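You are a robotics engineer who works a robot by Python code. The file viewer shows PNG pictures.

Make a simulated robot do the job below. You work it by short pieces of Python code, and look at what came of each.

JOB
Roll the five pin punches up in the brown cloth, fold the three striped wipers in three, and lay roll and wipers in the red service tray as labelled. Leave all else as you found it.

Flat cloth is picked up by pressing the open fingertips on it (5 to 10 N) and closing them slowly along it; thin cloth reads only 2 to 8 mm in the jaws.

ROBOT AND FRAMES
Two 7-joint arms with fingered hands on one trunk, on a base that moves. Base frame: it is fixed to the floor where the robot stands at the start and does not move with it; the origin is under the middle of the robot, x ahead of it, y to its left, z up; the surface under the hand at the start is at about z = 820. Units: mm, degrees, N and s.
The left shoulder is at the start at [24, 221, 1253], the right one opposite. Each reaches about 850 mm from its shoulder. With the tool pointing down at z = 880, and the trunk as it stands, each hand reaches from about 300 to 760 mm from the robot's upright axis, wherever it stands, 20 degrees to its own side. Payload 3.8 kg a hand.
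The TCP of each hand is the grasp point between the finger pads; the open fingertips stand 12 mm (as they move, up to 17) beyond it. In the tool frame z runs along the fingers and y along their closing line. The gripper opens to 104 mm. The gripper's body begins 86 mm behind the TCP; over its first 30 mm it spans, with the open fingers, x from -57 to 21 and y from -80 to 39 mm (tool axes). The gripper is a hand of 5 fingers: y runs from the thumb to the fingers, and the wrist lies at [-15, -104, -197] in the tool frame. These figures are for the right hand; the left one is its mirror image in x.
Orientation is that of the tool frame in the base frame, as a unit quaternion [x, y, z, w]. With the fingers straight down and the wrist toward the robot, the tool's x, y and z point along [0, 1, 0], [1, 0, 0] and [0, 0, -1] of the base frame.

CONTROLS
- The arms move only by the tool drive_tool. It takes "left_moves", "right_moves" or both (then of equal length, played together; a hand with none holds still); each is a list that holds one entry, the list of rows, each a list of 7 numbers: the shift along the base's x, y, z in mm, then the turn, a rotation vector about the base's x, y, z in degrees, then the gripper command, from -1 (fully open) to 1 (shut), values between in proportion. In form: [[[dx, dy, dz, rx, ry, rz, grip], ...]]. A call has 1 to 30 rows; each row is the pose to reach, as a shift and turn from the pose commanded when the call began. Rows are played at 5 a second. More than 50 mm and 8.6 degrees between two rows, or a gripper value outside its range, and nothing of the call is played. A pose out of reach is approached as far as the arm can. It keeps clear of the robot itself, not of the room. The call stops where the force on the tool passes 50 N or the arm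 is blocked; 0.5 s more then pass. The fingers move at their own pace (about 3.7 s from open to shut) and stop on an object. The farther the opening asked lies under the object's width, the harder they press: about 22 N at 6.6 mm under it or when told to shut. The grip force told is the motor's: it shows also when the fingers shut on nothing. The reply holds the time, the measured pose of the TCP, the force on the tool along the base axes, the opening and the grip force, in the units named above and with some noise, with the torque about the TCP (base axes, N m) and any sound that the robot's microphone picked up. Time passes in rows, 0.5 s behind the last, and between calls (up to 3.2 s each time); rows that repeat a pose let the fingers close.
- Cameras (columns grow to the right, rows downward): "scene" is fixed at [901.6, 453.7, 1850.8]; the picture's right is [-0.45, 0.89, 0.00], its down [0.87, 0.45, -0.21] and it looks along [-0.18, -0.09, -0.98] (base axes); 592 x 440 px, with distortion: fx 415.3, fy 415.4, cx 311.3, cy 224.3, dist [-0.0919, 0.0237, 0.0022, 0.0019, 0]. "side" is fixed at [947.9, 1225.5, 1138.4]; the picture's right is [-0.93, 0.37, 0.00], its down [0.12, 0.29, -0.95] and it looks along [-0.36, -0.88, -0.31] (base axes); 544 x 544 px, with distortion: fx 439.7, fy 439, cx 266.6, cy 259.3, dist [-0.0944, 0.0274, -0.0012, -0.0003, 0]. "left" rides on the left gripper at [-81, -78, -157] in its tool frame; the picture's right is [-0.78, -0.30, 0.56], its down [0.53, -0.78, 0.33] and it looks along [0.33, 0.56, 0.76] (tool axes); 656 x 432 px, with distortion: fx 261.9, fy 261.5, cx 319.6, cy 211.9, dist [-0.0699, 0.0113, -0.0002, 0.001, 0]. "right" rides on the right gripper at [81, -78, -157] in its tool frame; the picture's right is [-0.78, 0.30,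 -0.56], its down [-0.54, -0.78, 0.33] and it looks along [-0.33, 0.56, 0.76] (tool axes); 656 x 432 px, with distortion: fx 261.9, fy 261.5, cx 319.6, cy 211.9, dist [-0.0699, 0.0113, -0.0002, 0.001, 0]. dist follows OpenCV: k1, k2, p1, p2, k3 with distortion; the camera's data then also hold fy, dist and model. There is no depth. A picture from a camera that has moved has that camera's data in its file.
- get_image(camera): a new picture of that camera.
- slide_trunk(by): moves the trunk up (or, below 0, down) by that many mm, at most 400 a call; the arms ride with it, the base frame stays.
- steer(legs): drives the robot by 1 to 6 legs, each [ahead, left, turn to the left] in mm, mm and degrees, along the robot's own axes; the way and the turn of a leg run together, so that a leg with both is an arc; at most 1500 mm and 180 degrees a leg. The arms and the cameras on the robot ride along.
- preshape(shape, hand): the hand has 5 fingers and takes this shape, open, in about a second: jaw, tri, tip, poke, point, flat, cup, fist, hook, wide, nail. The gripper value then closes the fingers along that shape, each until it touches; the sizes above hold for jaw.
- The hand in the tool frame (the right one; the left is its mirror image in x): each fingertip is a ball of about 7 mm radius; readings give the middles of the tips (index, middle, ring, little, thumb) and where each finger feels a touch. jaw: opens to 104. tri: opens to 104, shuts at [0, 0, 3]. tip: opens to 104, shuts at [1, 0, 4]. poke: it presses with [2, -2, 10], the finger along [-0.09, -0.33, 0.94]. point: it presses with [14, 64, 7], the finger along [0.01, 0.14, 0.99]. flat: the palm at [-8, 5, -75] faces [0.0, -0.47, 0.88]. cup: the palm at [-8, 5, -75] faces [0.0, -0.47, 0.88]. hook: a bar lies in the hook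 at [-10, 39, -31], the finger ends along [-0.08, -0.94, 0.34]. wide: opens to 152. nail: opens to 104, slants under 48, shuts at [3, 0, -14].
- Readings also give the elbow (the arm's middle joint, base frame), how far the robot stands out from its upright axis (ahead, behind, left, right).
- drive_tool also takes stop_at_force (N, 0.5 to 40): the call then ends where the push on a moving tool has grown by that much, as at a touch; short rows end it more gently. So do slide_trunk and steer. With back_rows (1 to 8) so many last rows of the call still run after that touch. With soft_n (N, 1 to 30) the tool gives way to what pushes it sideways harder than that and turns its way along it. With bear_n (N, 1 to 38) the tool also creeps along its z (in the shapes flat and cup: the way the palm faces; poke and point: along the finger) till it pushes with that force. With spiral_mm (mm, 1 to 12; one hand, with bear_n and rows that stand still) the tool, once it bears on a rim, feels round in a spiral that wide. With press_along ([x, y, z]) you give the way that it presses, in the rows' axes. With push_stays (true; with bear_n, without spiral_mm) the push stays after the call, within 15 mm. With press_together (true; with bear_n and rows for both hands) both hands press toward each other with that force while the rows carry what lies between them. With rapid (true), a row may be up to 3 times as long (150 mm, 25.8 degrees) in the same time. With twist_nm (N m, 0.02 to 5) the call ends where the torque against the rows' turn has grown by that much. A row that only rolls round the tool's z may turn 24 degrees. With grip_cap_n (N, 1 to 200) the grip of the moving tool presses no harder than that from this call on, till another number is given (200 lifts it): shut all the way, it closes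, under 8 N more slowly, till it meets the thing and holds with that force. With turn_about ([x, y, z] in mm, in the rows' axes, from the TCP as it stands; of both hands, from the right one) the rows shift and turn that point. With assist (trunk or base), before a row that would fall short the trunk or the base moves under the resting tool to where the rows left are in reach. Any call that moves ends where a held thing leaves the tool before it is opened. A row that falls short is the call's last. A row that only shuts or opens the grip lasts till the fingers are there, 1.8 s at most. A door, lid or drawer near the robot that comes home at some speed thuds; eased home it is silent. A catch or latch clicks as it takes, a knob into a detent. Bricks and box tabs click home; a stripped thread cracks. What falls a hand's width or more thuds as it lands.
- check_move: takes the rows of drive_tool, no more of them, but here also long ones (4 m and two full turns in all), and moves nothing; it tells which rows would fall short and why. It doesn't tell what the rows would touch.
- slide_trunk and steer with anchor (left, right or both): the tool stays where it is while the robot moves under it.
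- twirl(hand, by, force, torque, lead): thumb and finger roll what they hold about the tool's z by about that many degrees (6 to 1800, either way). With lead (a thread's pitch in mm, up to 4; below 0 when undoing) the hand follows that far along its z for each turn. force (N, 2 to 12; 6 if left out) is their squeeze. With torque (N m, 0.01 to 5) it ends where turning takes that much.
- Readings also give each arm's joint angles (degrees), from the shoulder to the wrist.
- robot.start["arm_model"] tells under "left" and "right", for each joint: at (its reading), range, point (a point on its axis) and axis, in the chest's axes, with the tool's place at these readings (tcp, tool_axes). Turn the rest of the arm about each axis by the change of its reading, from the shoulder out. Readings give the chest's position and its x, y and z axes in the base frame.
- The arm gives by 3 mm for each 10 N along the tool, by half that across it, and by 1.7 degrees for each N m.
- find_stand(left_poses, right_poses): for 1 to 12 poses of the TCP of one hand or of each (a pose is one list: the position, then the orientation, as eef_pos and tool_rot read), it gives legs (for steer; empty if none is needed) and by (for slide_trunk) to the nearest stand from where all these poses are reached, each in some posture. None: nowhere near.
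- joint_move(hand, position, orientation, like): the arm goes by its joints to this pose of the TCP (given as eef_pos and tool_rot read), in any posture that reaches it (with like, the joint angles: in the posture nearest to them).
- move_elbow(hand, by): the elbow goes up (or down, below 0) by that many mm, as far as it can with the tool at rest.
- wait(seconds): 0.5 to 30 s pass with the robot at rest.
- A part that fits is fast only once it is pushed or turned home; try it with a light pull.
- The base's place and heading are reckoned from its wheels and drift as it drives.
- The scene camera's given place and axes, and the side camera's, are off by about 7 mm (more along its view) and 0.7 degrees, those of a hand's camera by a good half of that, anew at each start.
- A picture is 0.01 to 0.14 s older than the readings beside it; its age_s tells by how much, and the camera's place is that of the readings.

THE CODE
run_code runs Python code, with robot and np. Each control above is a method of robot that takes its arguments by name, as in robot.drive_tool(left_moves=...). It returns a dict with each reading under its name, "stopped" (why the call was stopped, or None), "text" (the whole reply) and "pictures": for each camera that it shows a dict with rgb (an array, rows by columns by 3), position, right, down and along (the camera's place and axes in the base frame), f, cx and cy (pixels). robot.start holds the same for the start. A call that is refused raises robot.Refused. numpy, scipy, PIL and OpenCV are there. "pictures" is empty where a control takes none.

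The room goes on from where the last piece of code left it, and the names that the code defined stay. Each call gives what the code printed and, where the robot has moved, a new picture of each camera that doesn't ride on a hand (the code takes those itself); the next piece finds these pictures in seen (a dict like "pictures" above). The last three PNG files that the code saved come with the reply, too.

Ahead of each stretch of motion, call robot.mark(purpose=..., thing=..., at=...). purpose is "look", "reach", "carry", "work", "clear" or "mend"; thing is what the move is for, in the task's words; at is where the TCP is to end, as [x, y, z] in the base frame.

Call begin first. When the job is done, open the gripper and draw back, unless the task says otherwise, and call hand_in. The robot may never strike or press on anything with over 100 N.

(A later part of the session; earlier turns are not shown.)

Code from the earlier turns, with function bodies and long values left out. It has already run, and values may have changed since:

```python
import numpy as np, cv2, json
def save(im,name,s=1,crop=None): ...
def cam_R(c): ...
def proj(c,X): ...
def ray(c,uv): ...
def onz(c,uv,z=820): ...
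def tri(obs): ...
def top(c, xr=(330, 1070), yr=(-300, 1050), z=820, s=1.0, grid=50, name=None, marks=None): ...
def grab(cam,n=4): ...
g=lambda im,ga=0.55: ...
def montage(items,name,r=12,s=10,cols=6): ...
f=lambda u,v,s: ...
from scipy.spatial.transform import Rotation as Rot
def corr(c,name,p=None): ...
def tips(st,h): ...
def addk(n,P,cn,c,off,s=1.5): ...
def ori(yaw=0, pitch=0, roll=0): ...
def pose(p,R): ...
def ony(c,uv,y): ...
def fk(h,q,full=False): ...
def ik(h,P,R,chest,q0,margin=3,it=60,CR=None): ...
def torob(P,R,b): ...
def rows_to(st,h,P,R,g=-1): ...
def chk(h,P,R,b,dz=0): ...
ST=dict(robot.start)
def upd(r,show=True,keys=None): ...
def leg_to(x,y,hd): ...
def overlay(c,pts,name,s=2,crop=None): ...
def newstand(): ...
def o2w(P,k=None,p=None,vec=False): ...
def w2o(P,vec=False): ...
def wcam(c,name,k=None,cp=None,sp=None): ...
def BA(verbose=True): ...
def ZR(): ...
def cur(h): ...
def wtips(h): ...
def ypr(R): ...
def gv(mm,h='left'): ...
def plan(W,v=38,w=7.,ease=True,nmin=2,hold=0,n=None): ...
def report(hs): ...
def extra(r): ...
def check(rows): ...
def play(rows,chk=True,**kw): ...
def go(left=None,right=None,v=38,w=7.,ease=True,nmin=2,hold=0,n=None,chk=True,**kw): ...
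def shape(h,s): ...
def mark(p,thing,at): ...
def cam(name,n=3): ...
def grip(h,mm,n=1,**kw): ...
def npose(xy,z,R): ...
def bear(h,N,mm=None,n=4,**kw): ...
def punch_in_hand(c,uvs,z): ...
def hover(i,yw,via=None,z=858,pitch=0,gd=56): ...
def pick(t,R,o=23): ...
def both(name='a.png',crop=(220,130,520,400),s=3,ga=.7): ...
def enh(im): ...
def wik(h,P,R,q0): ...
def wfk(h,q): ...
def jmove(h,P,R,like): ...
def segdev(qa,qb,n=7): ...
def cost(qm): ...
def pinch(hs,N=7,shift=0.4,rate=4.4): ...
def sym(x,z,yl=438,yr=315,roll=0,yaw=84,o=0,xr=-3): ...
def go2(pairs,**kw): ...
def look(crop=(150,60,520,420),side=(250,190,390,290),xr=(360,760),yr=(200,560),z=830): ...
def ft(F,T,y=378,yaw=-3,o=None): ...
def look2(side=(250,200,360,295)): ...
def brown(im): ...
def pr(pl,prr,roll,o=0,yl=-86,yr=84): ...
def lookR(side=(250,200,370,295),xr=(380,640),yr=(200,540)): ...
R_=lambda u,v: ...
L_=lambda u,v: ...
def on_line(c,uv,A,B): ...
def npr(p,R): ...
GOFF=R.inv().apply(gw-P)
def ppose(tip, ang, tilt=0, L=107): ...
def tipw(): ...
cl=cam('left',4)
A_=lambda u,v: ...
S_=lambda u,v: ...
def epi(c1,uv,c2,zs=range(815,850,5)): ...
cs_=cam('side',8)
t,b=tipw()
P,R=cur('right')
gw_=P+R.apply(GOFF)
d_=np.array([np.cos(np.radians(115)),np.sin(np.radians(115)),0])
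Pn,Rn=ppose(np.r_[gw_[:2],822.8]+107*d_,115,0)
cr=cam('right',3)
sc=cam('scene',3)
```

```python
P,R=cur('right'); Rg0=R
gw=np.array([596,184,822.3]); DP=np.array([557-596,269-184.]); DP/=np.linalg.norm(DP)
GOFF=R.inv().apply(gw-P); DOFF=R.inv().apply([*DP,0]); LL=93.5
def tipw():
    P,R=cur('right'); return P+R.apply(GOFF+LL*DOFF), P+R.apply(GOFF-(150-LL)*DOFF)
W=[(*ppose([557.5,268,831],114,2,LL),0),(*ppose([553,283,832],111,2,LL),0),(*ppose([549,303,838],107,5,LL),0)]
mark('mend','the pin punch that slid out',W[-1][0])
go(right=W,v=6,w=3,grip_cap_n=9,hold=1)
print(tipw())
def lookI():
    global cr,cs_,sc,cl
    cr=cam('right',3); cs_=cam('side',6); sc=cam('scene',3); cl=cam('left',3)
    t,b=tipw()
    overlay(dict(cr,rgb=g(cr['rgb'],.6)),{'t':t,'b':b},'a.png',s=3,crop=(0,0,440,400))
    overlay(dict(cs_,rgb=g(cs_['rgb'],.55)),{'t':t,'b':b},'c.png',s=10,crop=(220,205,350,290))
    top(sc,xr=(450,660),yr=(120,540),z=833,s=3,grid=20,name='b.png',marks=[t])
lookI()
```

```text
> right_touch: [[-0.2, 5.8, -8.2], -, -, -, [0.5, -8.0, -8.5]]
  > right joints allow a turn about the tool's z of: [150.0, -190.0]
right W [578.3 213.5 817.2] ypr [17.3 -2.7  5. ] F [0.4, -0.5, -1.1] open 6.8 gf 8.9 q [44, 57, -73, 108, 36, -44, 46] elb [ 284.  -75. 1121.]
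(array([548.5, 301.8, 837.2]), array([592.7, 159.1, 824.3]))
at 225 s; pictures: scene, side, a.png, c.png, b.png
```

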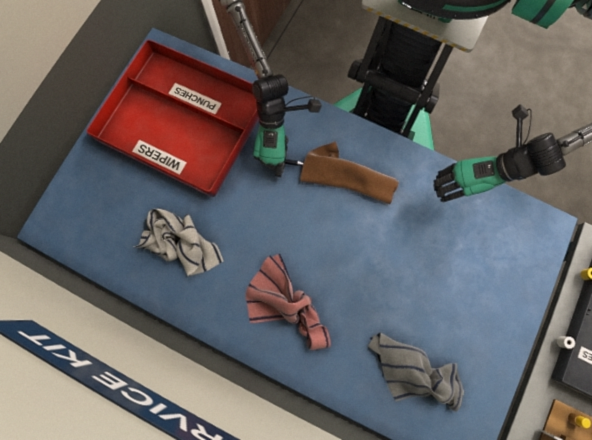

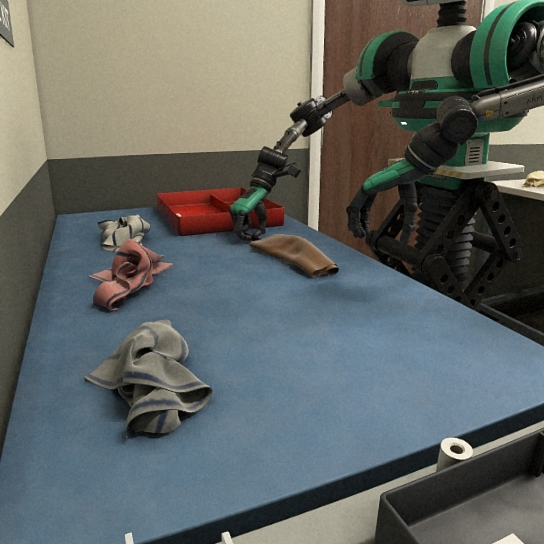

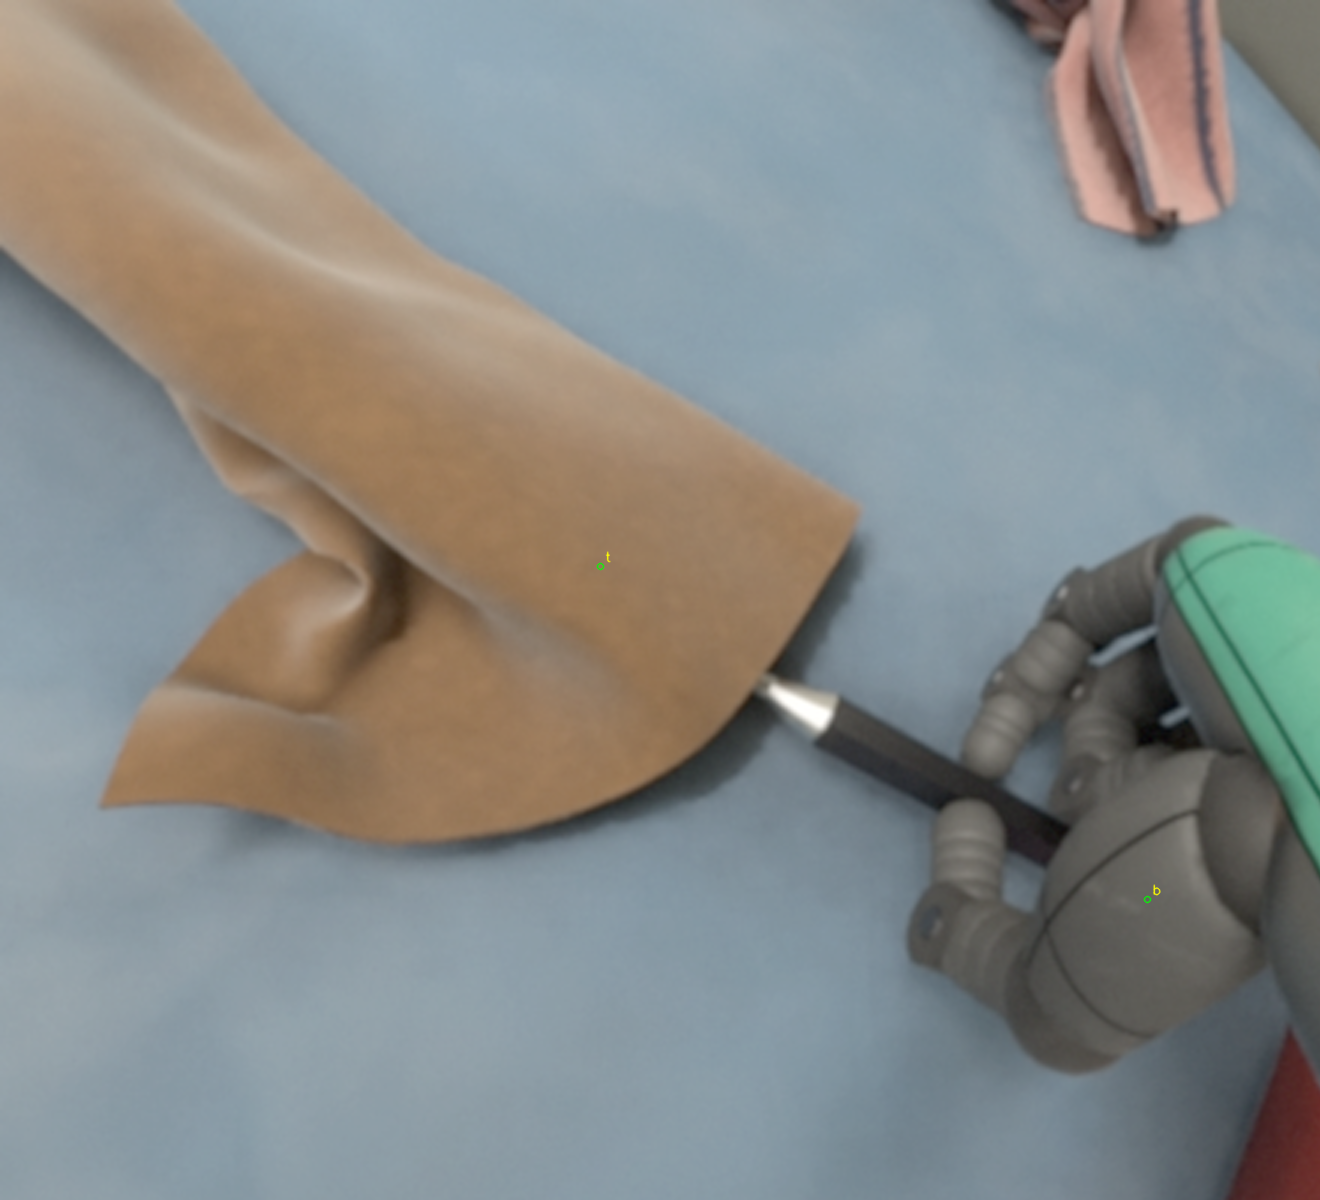

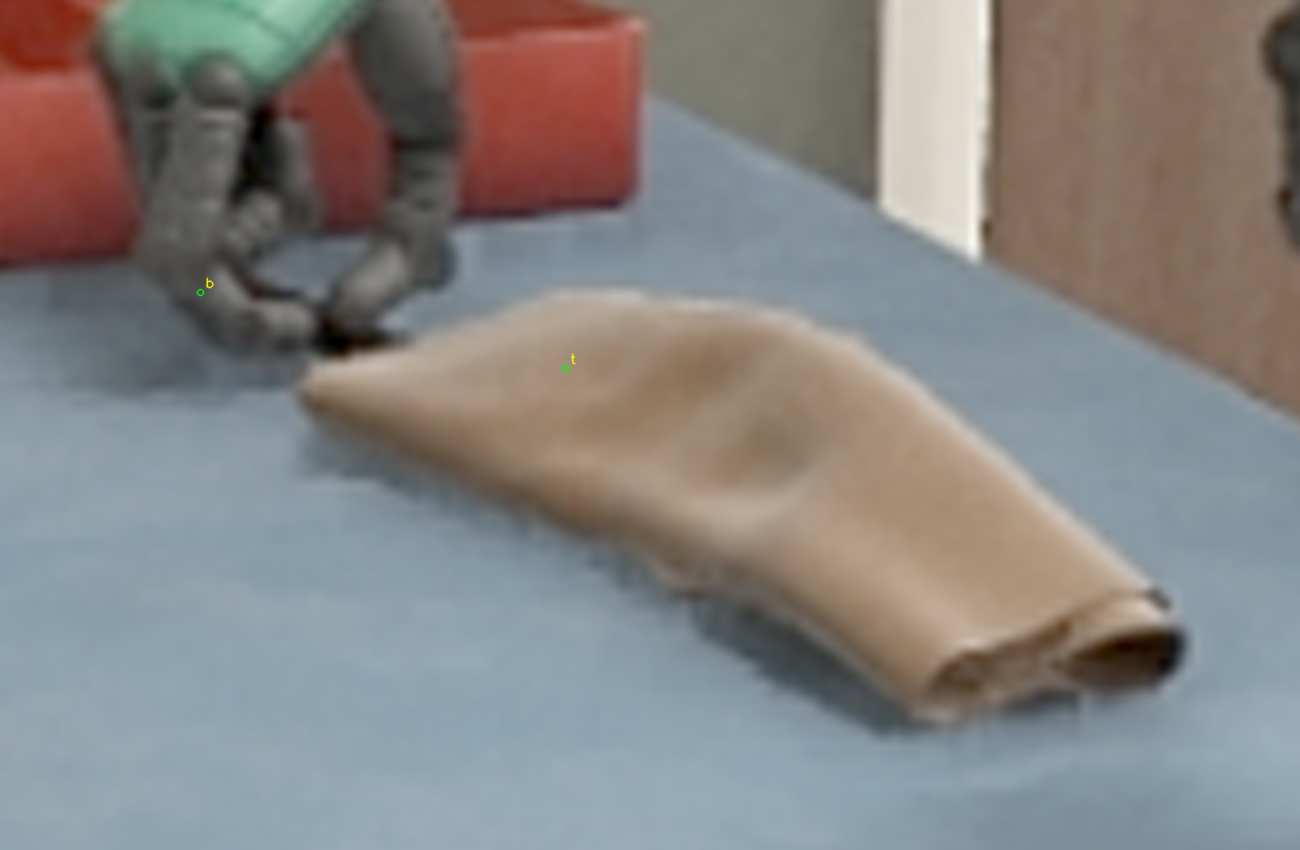

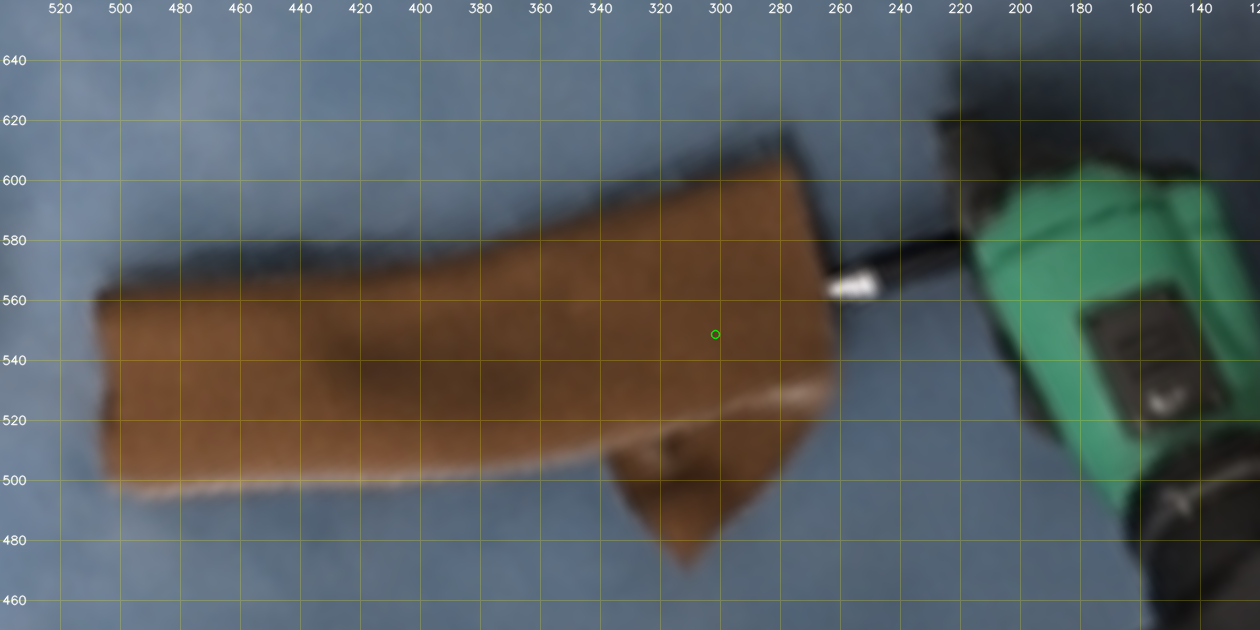

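```python
W=[(*ppose([545,322,843],105,6,LL),0),(*ppose([540,346,846],103,7,LL),0)]
mark('mend','the pin punch that slid out',W[-1][0])
go(right=W,v=6,w=3,hold=1,stop_at_force=3.5)
print(tipw()); lookI()
```

```text
> right_touch: [[0.8, 3.6, -9.4], -, -, -, [1.8, -7.5, -9.0]]
  > right joints allow a turn about the tool's z of: [130.0, -30.0]
right W [563.3 256.3 822.1] ypr [13.  -2.2  7.1] F [0.2, -0.2, -1.0] open 6.5 gf 8.8 q [41, 53, -71, 112, 29, -51, 57] elb [ 288.  -62. 1102.]
(array([540.3, 345.8, 845.5]), array([573.7, 200.7, 827.1]))
at 227 s; pictures: scene, side, a.png, c.png, b.png
```

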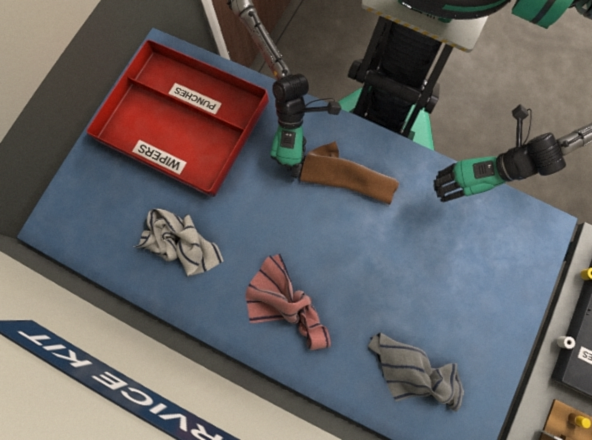

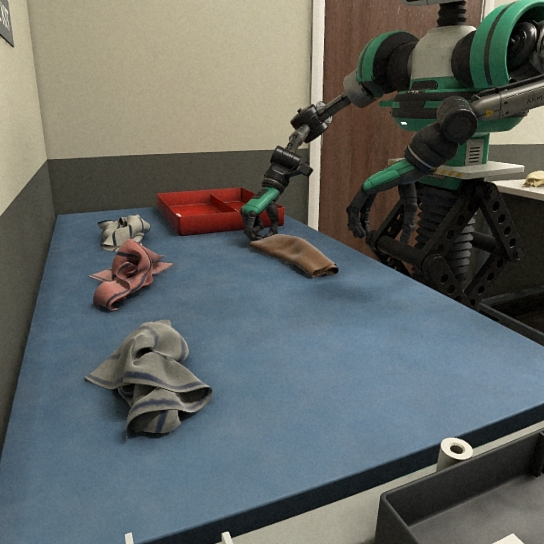

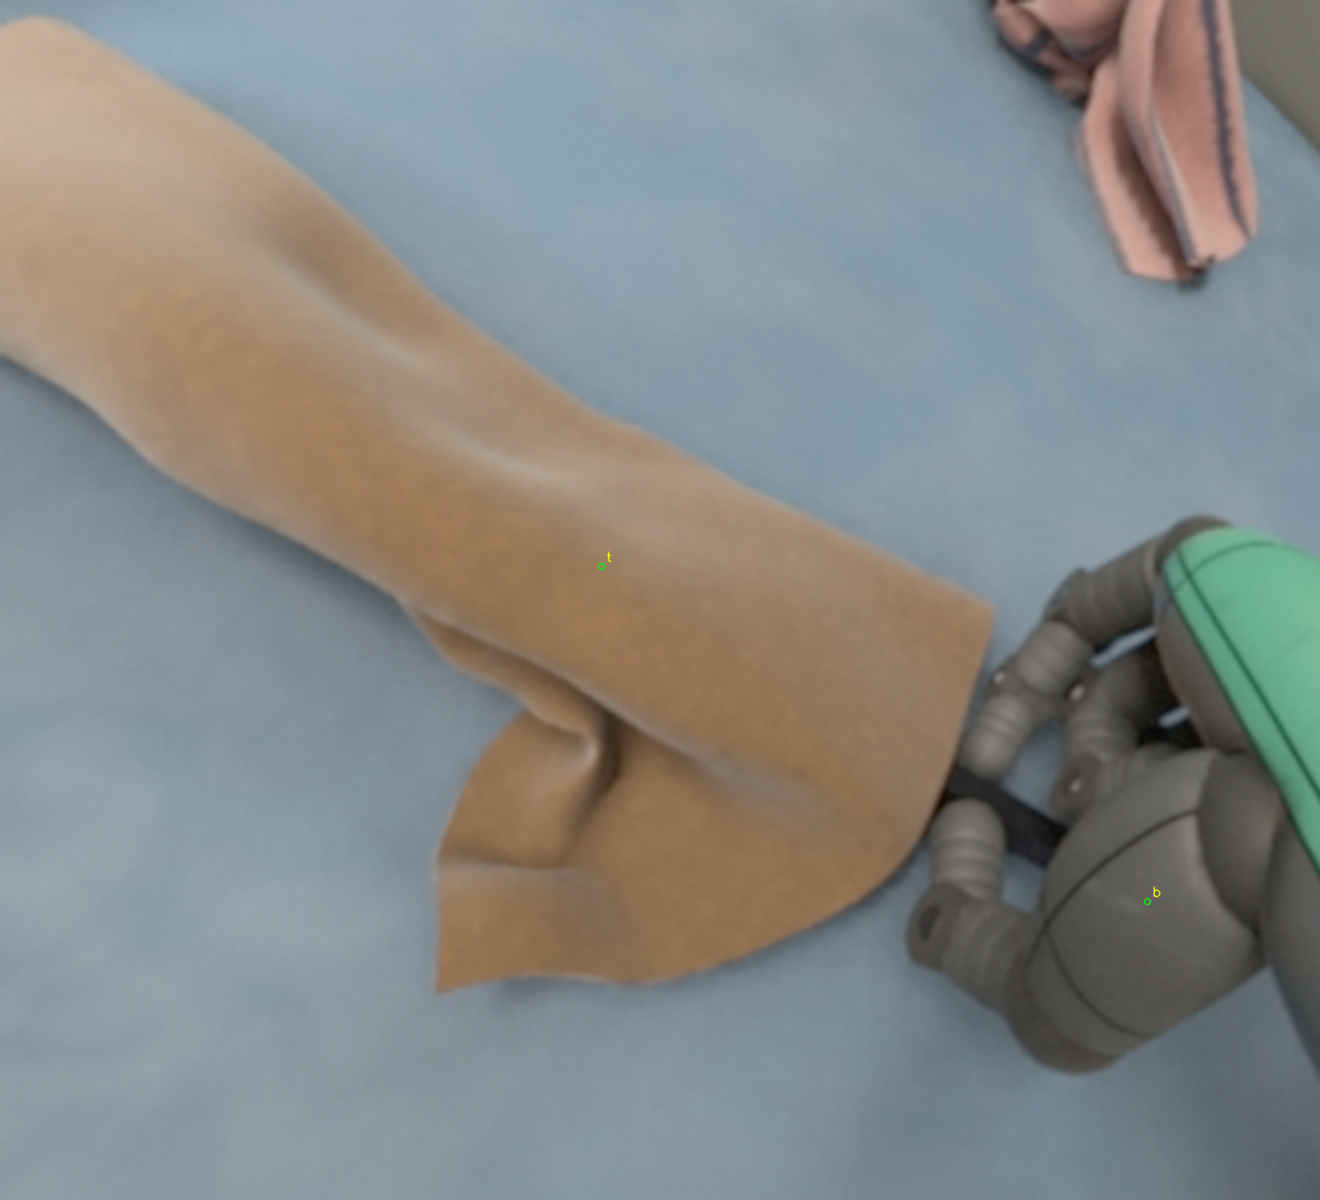

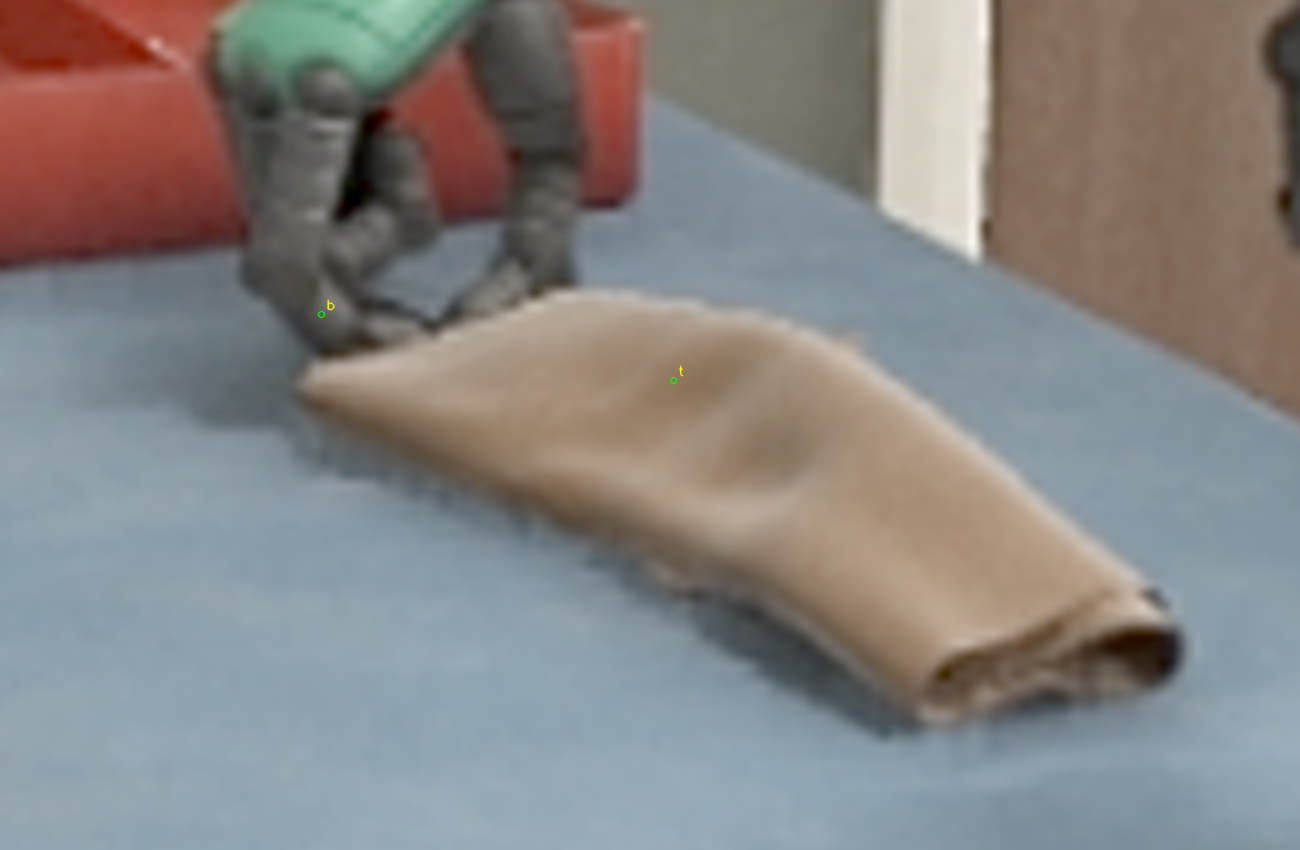

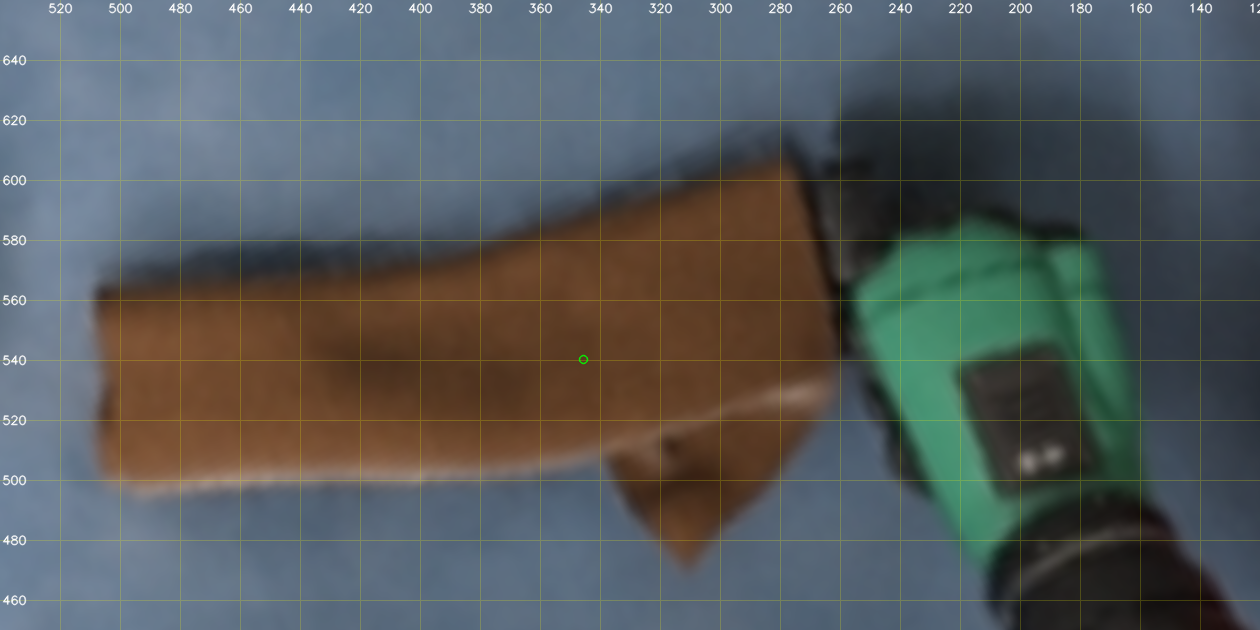

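```python
P,R=cur('right'); d_=np.array([np.cos(np.radians(103)),np.sin(np.radians(103)),0])
R2=Rot.from_rotvec(np.radians(-5)*np.cross(d_,[0,0,1]))*R
g1_=P+R.apply(GOFF)
def gp_(pt,R): return np.array(pt,float)-R.apply(GOFF)
ga=np.r_[g1_[:2],827]; gb=np.r_[(g1_-43*d_)[:2],824.5]
go(right=[(gp_(ga,R2),R2,0)],v=6,w=3)
go(right=[(gp_(ga,R2),R2,19),(gp_(ga-3*d_,R2),R2,19),(gp_(gb,R2),R2,19)],v=9,ease=False)
grip('right',0,n=2,grip_cap_n=6)
print(ST['right_fingertips'],wtips('right')[[0,4]])
cr=cam('right',3); save(g(cr['rgb'],.6),'a.png',4,crop=(120,110,400,370))
top(cr,xr=(500,640),yr=(150,340),z=824,s=5,grid=10,name='c.png')
```

```text
> right_touch: [[0.4, 3.9, -8.5], -, -, -, [-0.3, -7.4, -9.9]]
  > right joints allow a turn about the tool's z of: [130.0, -200.0]
right W [563.8 255.5 816. ] ypr [13.2 -2.   2.5] F [0.2, -0.1, 1.5] open 5.8 gf 8.9 q [41, 51, -72, 112, 24, -55, 58] elb [ 292.  -54. 1095.]
  > right joints allow a turn about the tool's z of: [140.0, -200.0]
right W [573.2 213.3 812. ] ypr [12.7 -2.4  1.9] F [0.0, 0.0, 0.3] open 19.1 gf 0.0 q [42, 56, -73, 110, 28, -50, 55] elb [ 284.  -71. 1113.]
  > left_mean force: [0.11, -0.4, 0.1]
  > right_mean force: [0.18, 0.09, 0.59]
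  > right_touch: [[3.4, 4.9, -12.6], -, -, -, [3.5, -8.0, -12.7]]
  > right joints allow a turn about the tool's z of: [140.0, -200.0]
right W [573.1 213.4 812.2] ypr [12.7 -2.4  1.9] F [0.3, 0.1, 0.9] open 7.9 gf 6.1 q [42, 56, -73, 110, 28, -50, 55] elb [ 284.  -71. 1113.]
[[3.4, 10.0, -15.1], [-8.0, -4.1, -55.0], [-23.8, -8.1, -63.0], [-36.6, -8.2, -68.2], [2.5, -13.0, -14.6]] [[582.8 218.5 827. ]
 [560.5 212.6 827.4]]
at 232 s; pictures: scene, side, a.png, c.png
```

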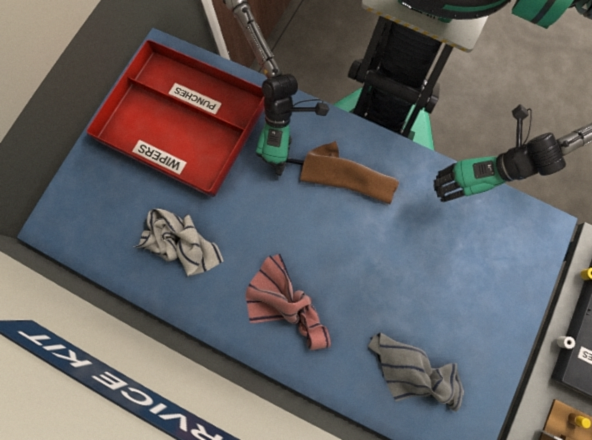

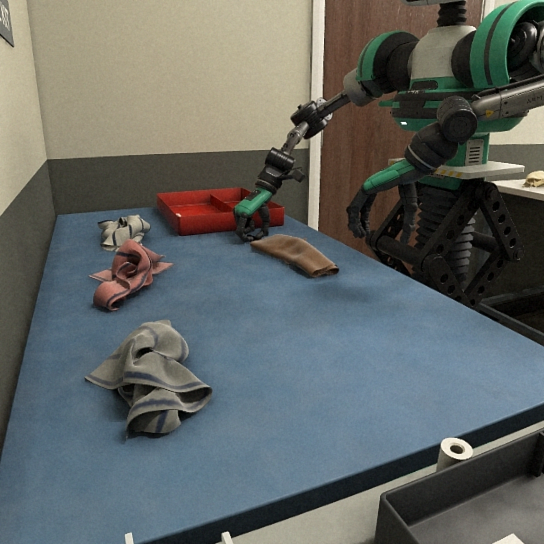

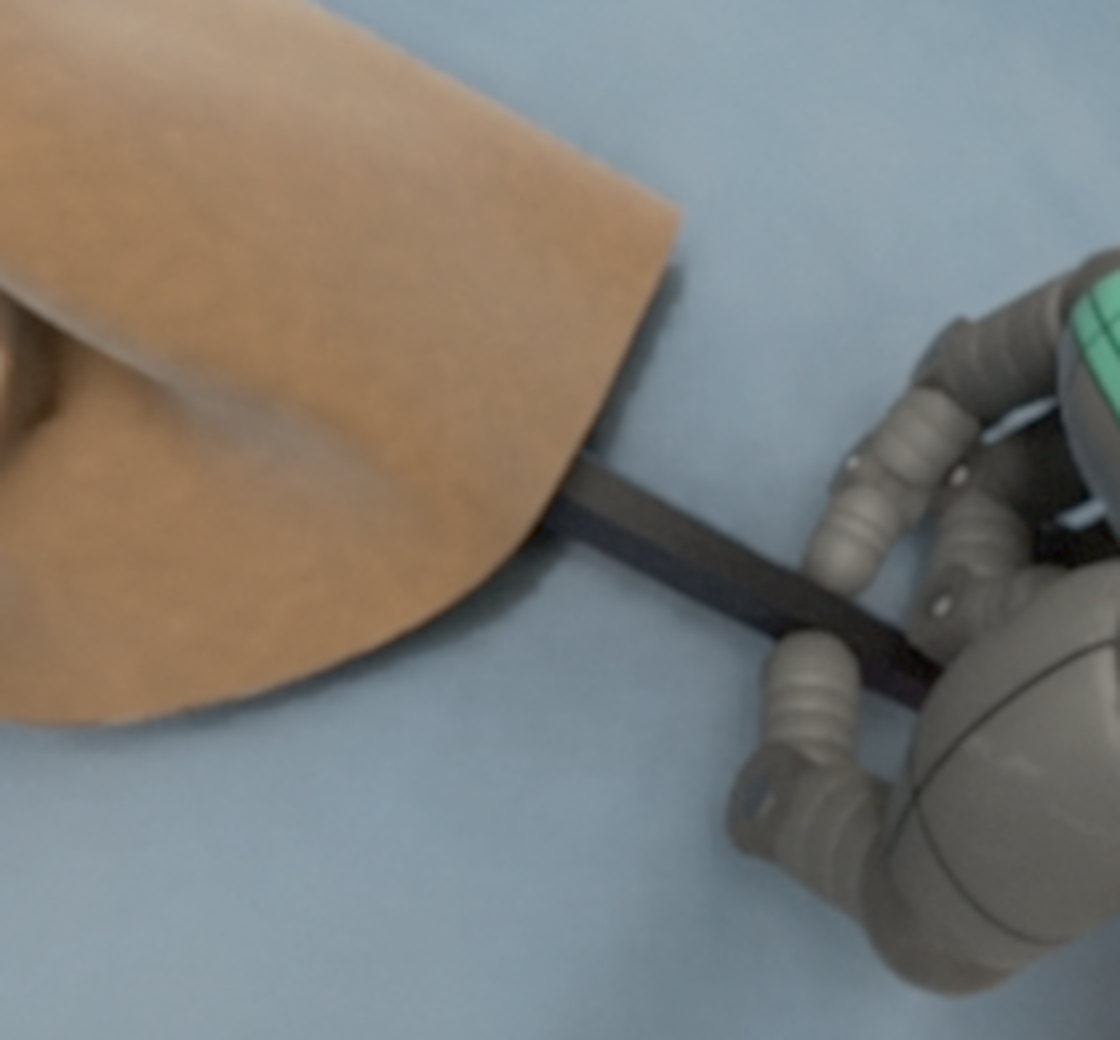

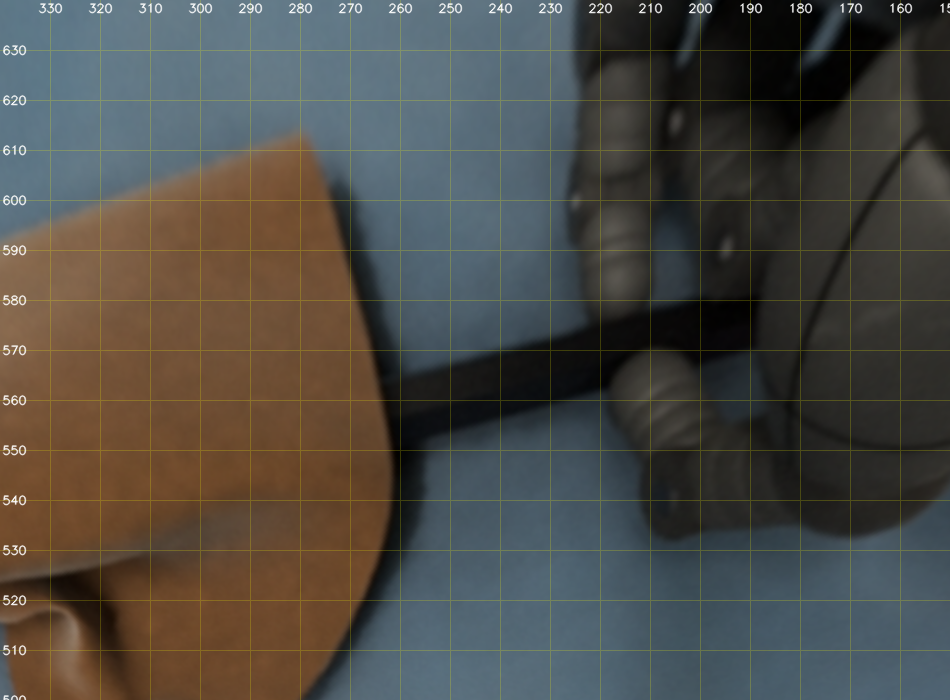

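```python
P,R=cur('right'); g1_=P+R.apply(GOFF)
W=[(gp_(g1_+8*d_+[0,0,6],R),R,0),(gp_(g1_+46*d_+[0,0,9],R),R,0)]
mark('mend','the pin punch that slid out',W[-1][0])
go(right=W,v=6,hold=1,stop_at_force=3.5,grip_cap_n=9)
lookI()
top(cr,xr=(500,640),yr=(150,340),z=828,s=5,grid=10,name='a.png')
```

```text
> right_touch: [[1.9, 4.4, -8.8], -, -, -, [3.7, -7.4, -10.8]]
  > right joints allow a turn about the tool's z of: [130.0, -200.0]
right W [562.7 257.7 820.9] ypr [12.7 -2.3  2. ] F [0.0, -0.6, -0.6] open 4.7 gf 8.9 q [42, 51, -73, 112, 24, -57, 58] elb [ 296.  -53. 1097.]
at 243 s; pictures: scene, side, c.png, b.png, a.png
```

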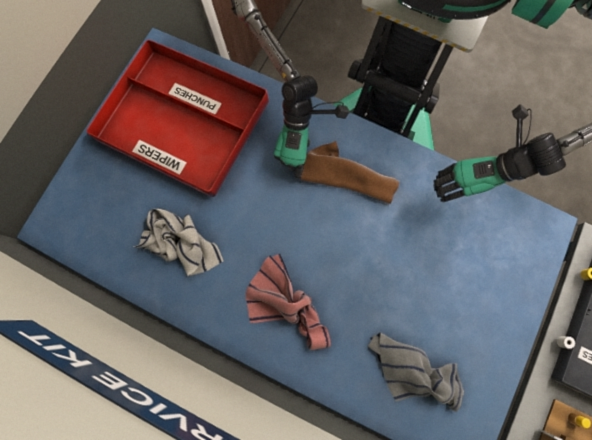

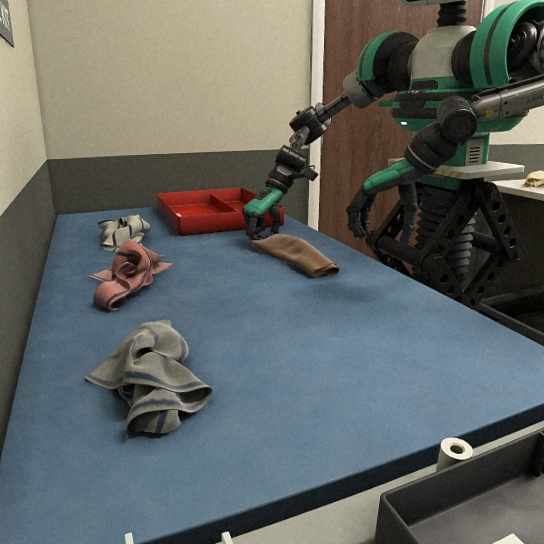

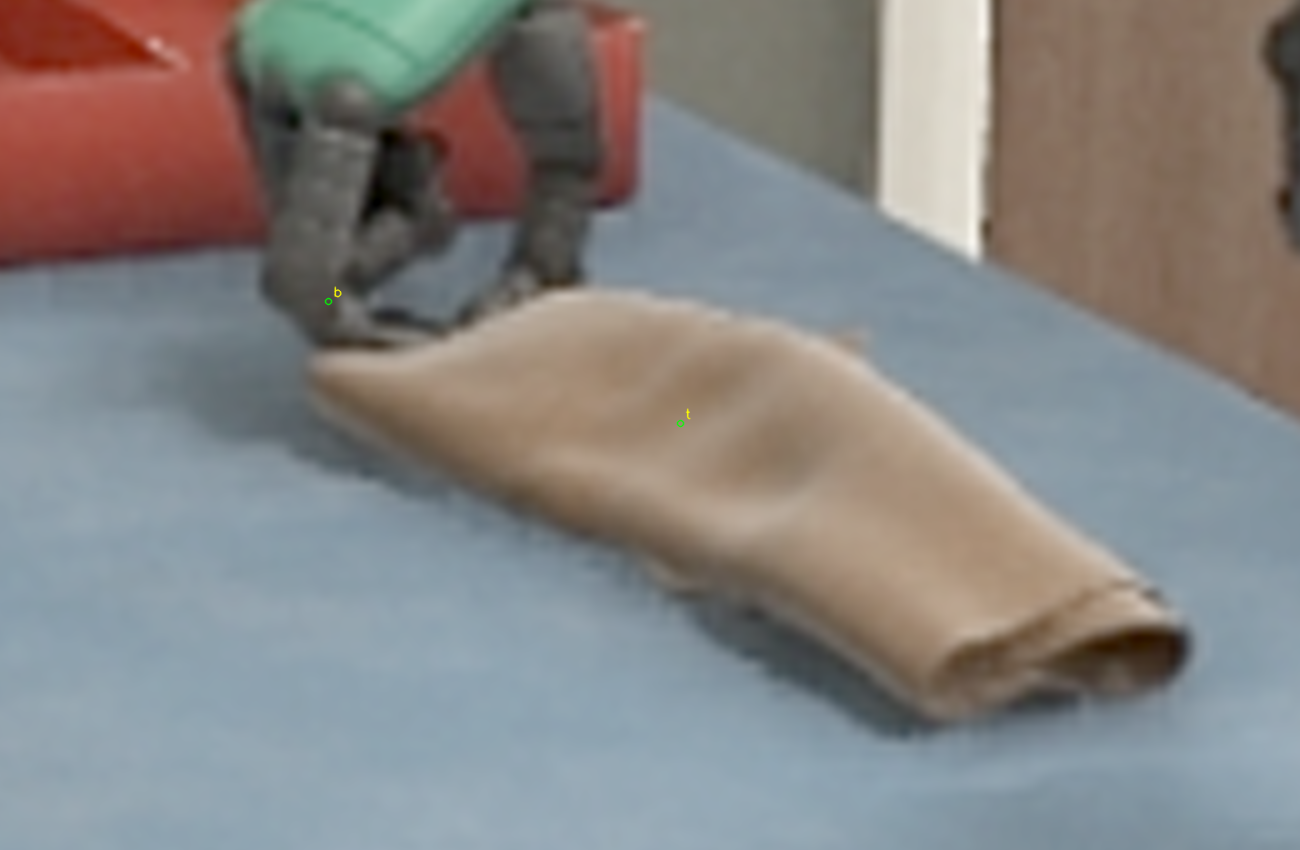

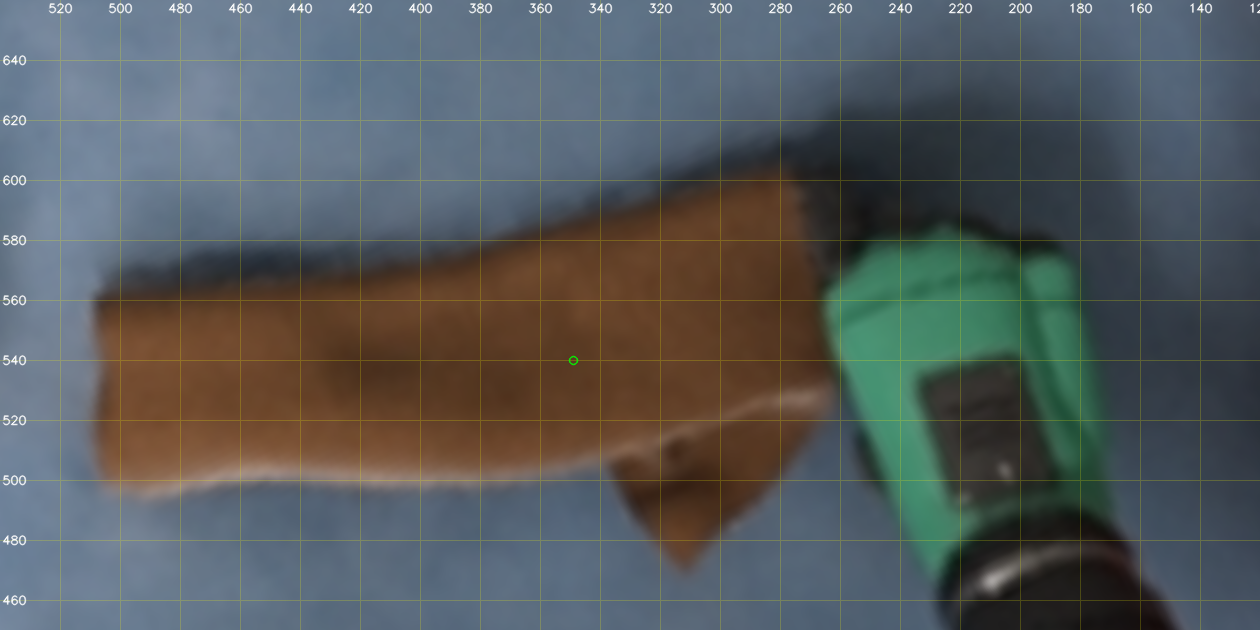

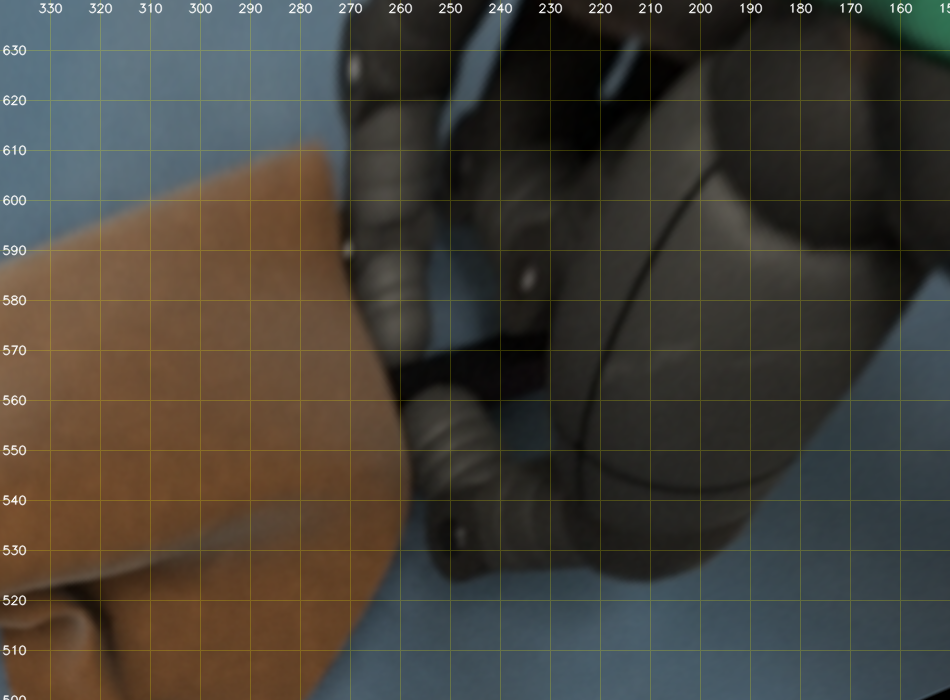

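```python
P,R=cur('right'); g1_=P+R.apply(GOFF)
ga=np.r_[g1_[:2]-2*d_[:2],826]; gb=np.r_[(g1_-66*d_)[:2],824.5]
go(right=[(gp_(ga,R),R,0)],v=6,w=3)
grip('right',22,n=2)
go(right=[(gp_(gb,R),R,22)],v=16)
lookI()
top(cr,xr=(500,640),yr=(150,340),z=824,s=5,grid=10,name='a.png')
```

```text
> right_touch: [[3.1, 3.6, -9.1], -, -, -, [3.1, -8.2, -10.9]]
  > right joints allow a turn about the tool's z of: [130.0, -200.0]
right W [562.9 256.5 815.2] ypr [12.7 -2.3  2. ] F [-0.1, -0.3, 2.5] open 5.0 gf 8.7 q [41, 51, -73, 112, 23, -56, 58] elb [ 295.  -52. 1095.]
  > left_mean force: [0.09, -0.32, 0.1]
  > right_mean force: [0.08, -0.24, 0.98]
  > right joints allow a turn about the tool's z of: [130.0, -200.0]
right W [562.9 256.3 814.1] ypr [12.7 -2.4  1.9] F [0.1, -0.1, 0.2] open 22.3 gf 0.1 q [41, 51, -73, 112, 23, -56, 58] elb [ 295.  -52. 1095.]
  > right joints allow a turn about the tool's z of: [140.0, -190.0]
right W [577.4 193.1 812.4] ypr [12.7 -2.3  1.8] F [0.2, 0.0, 0.1] open 22.0 gf 0.1 q [41, 58, -71, 109, 30, -48, 52] elb [ 276.  -79. 1119.]
at 251 s; pictures: scene, side, c.png, b.png, a.png
```

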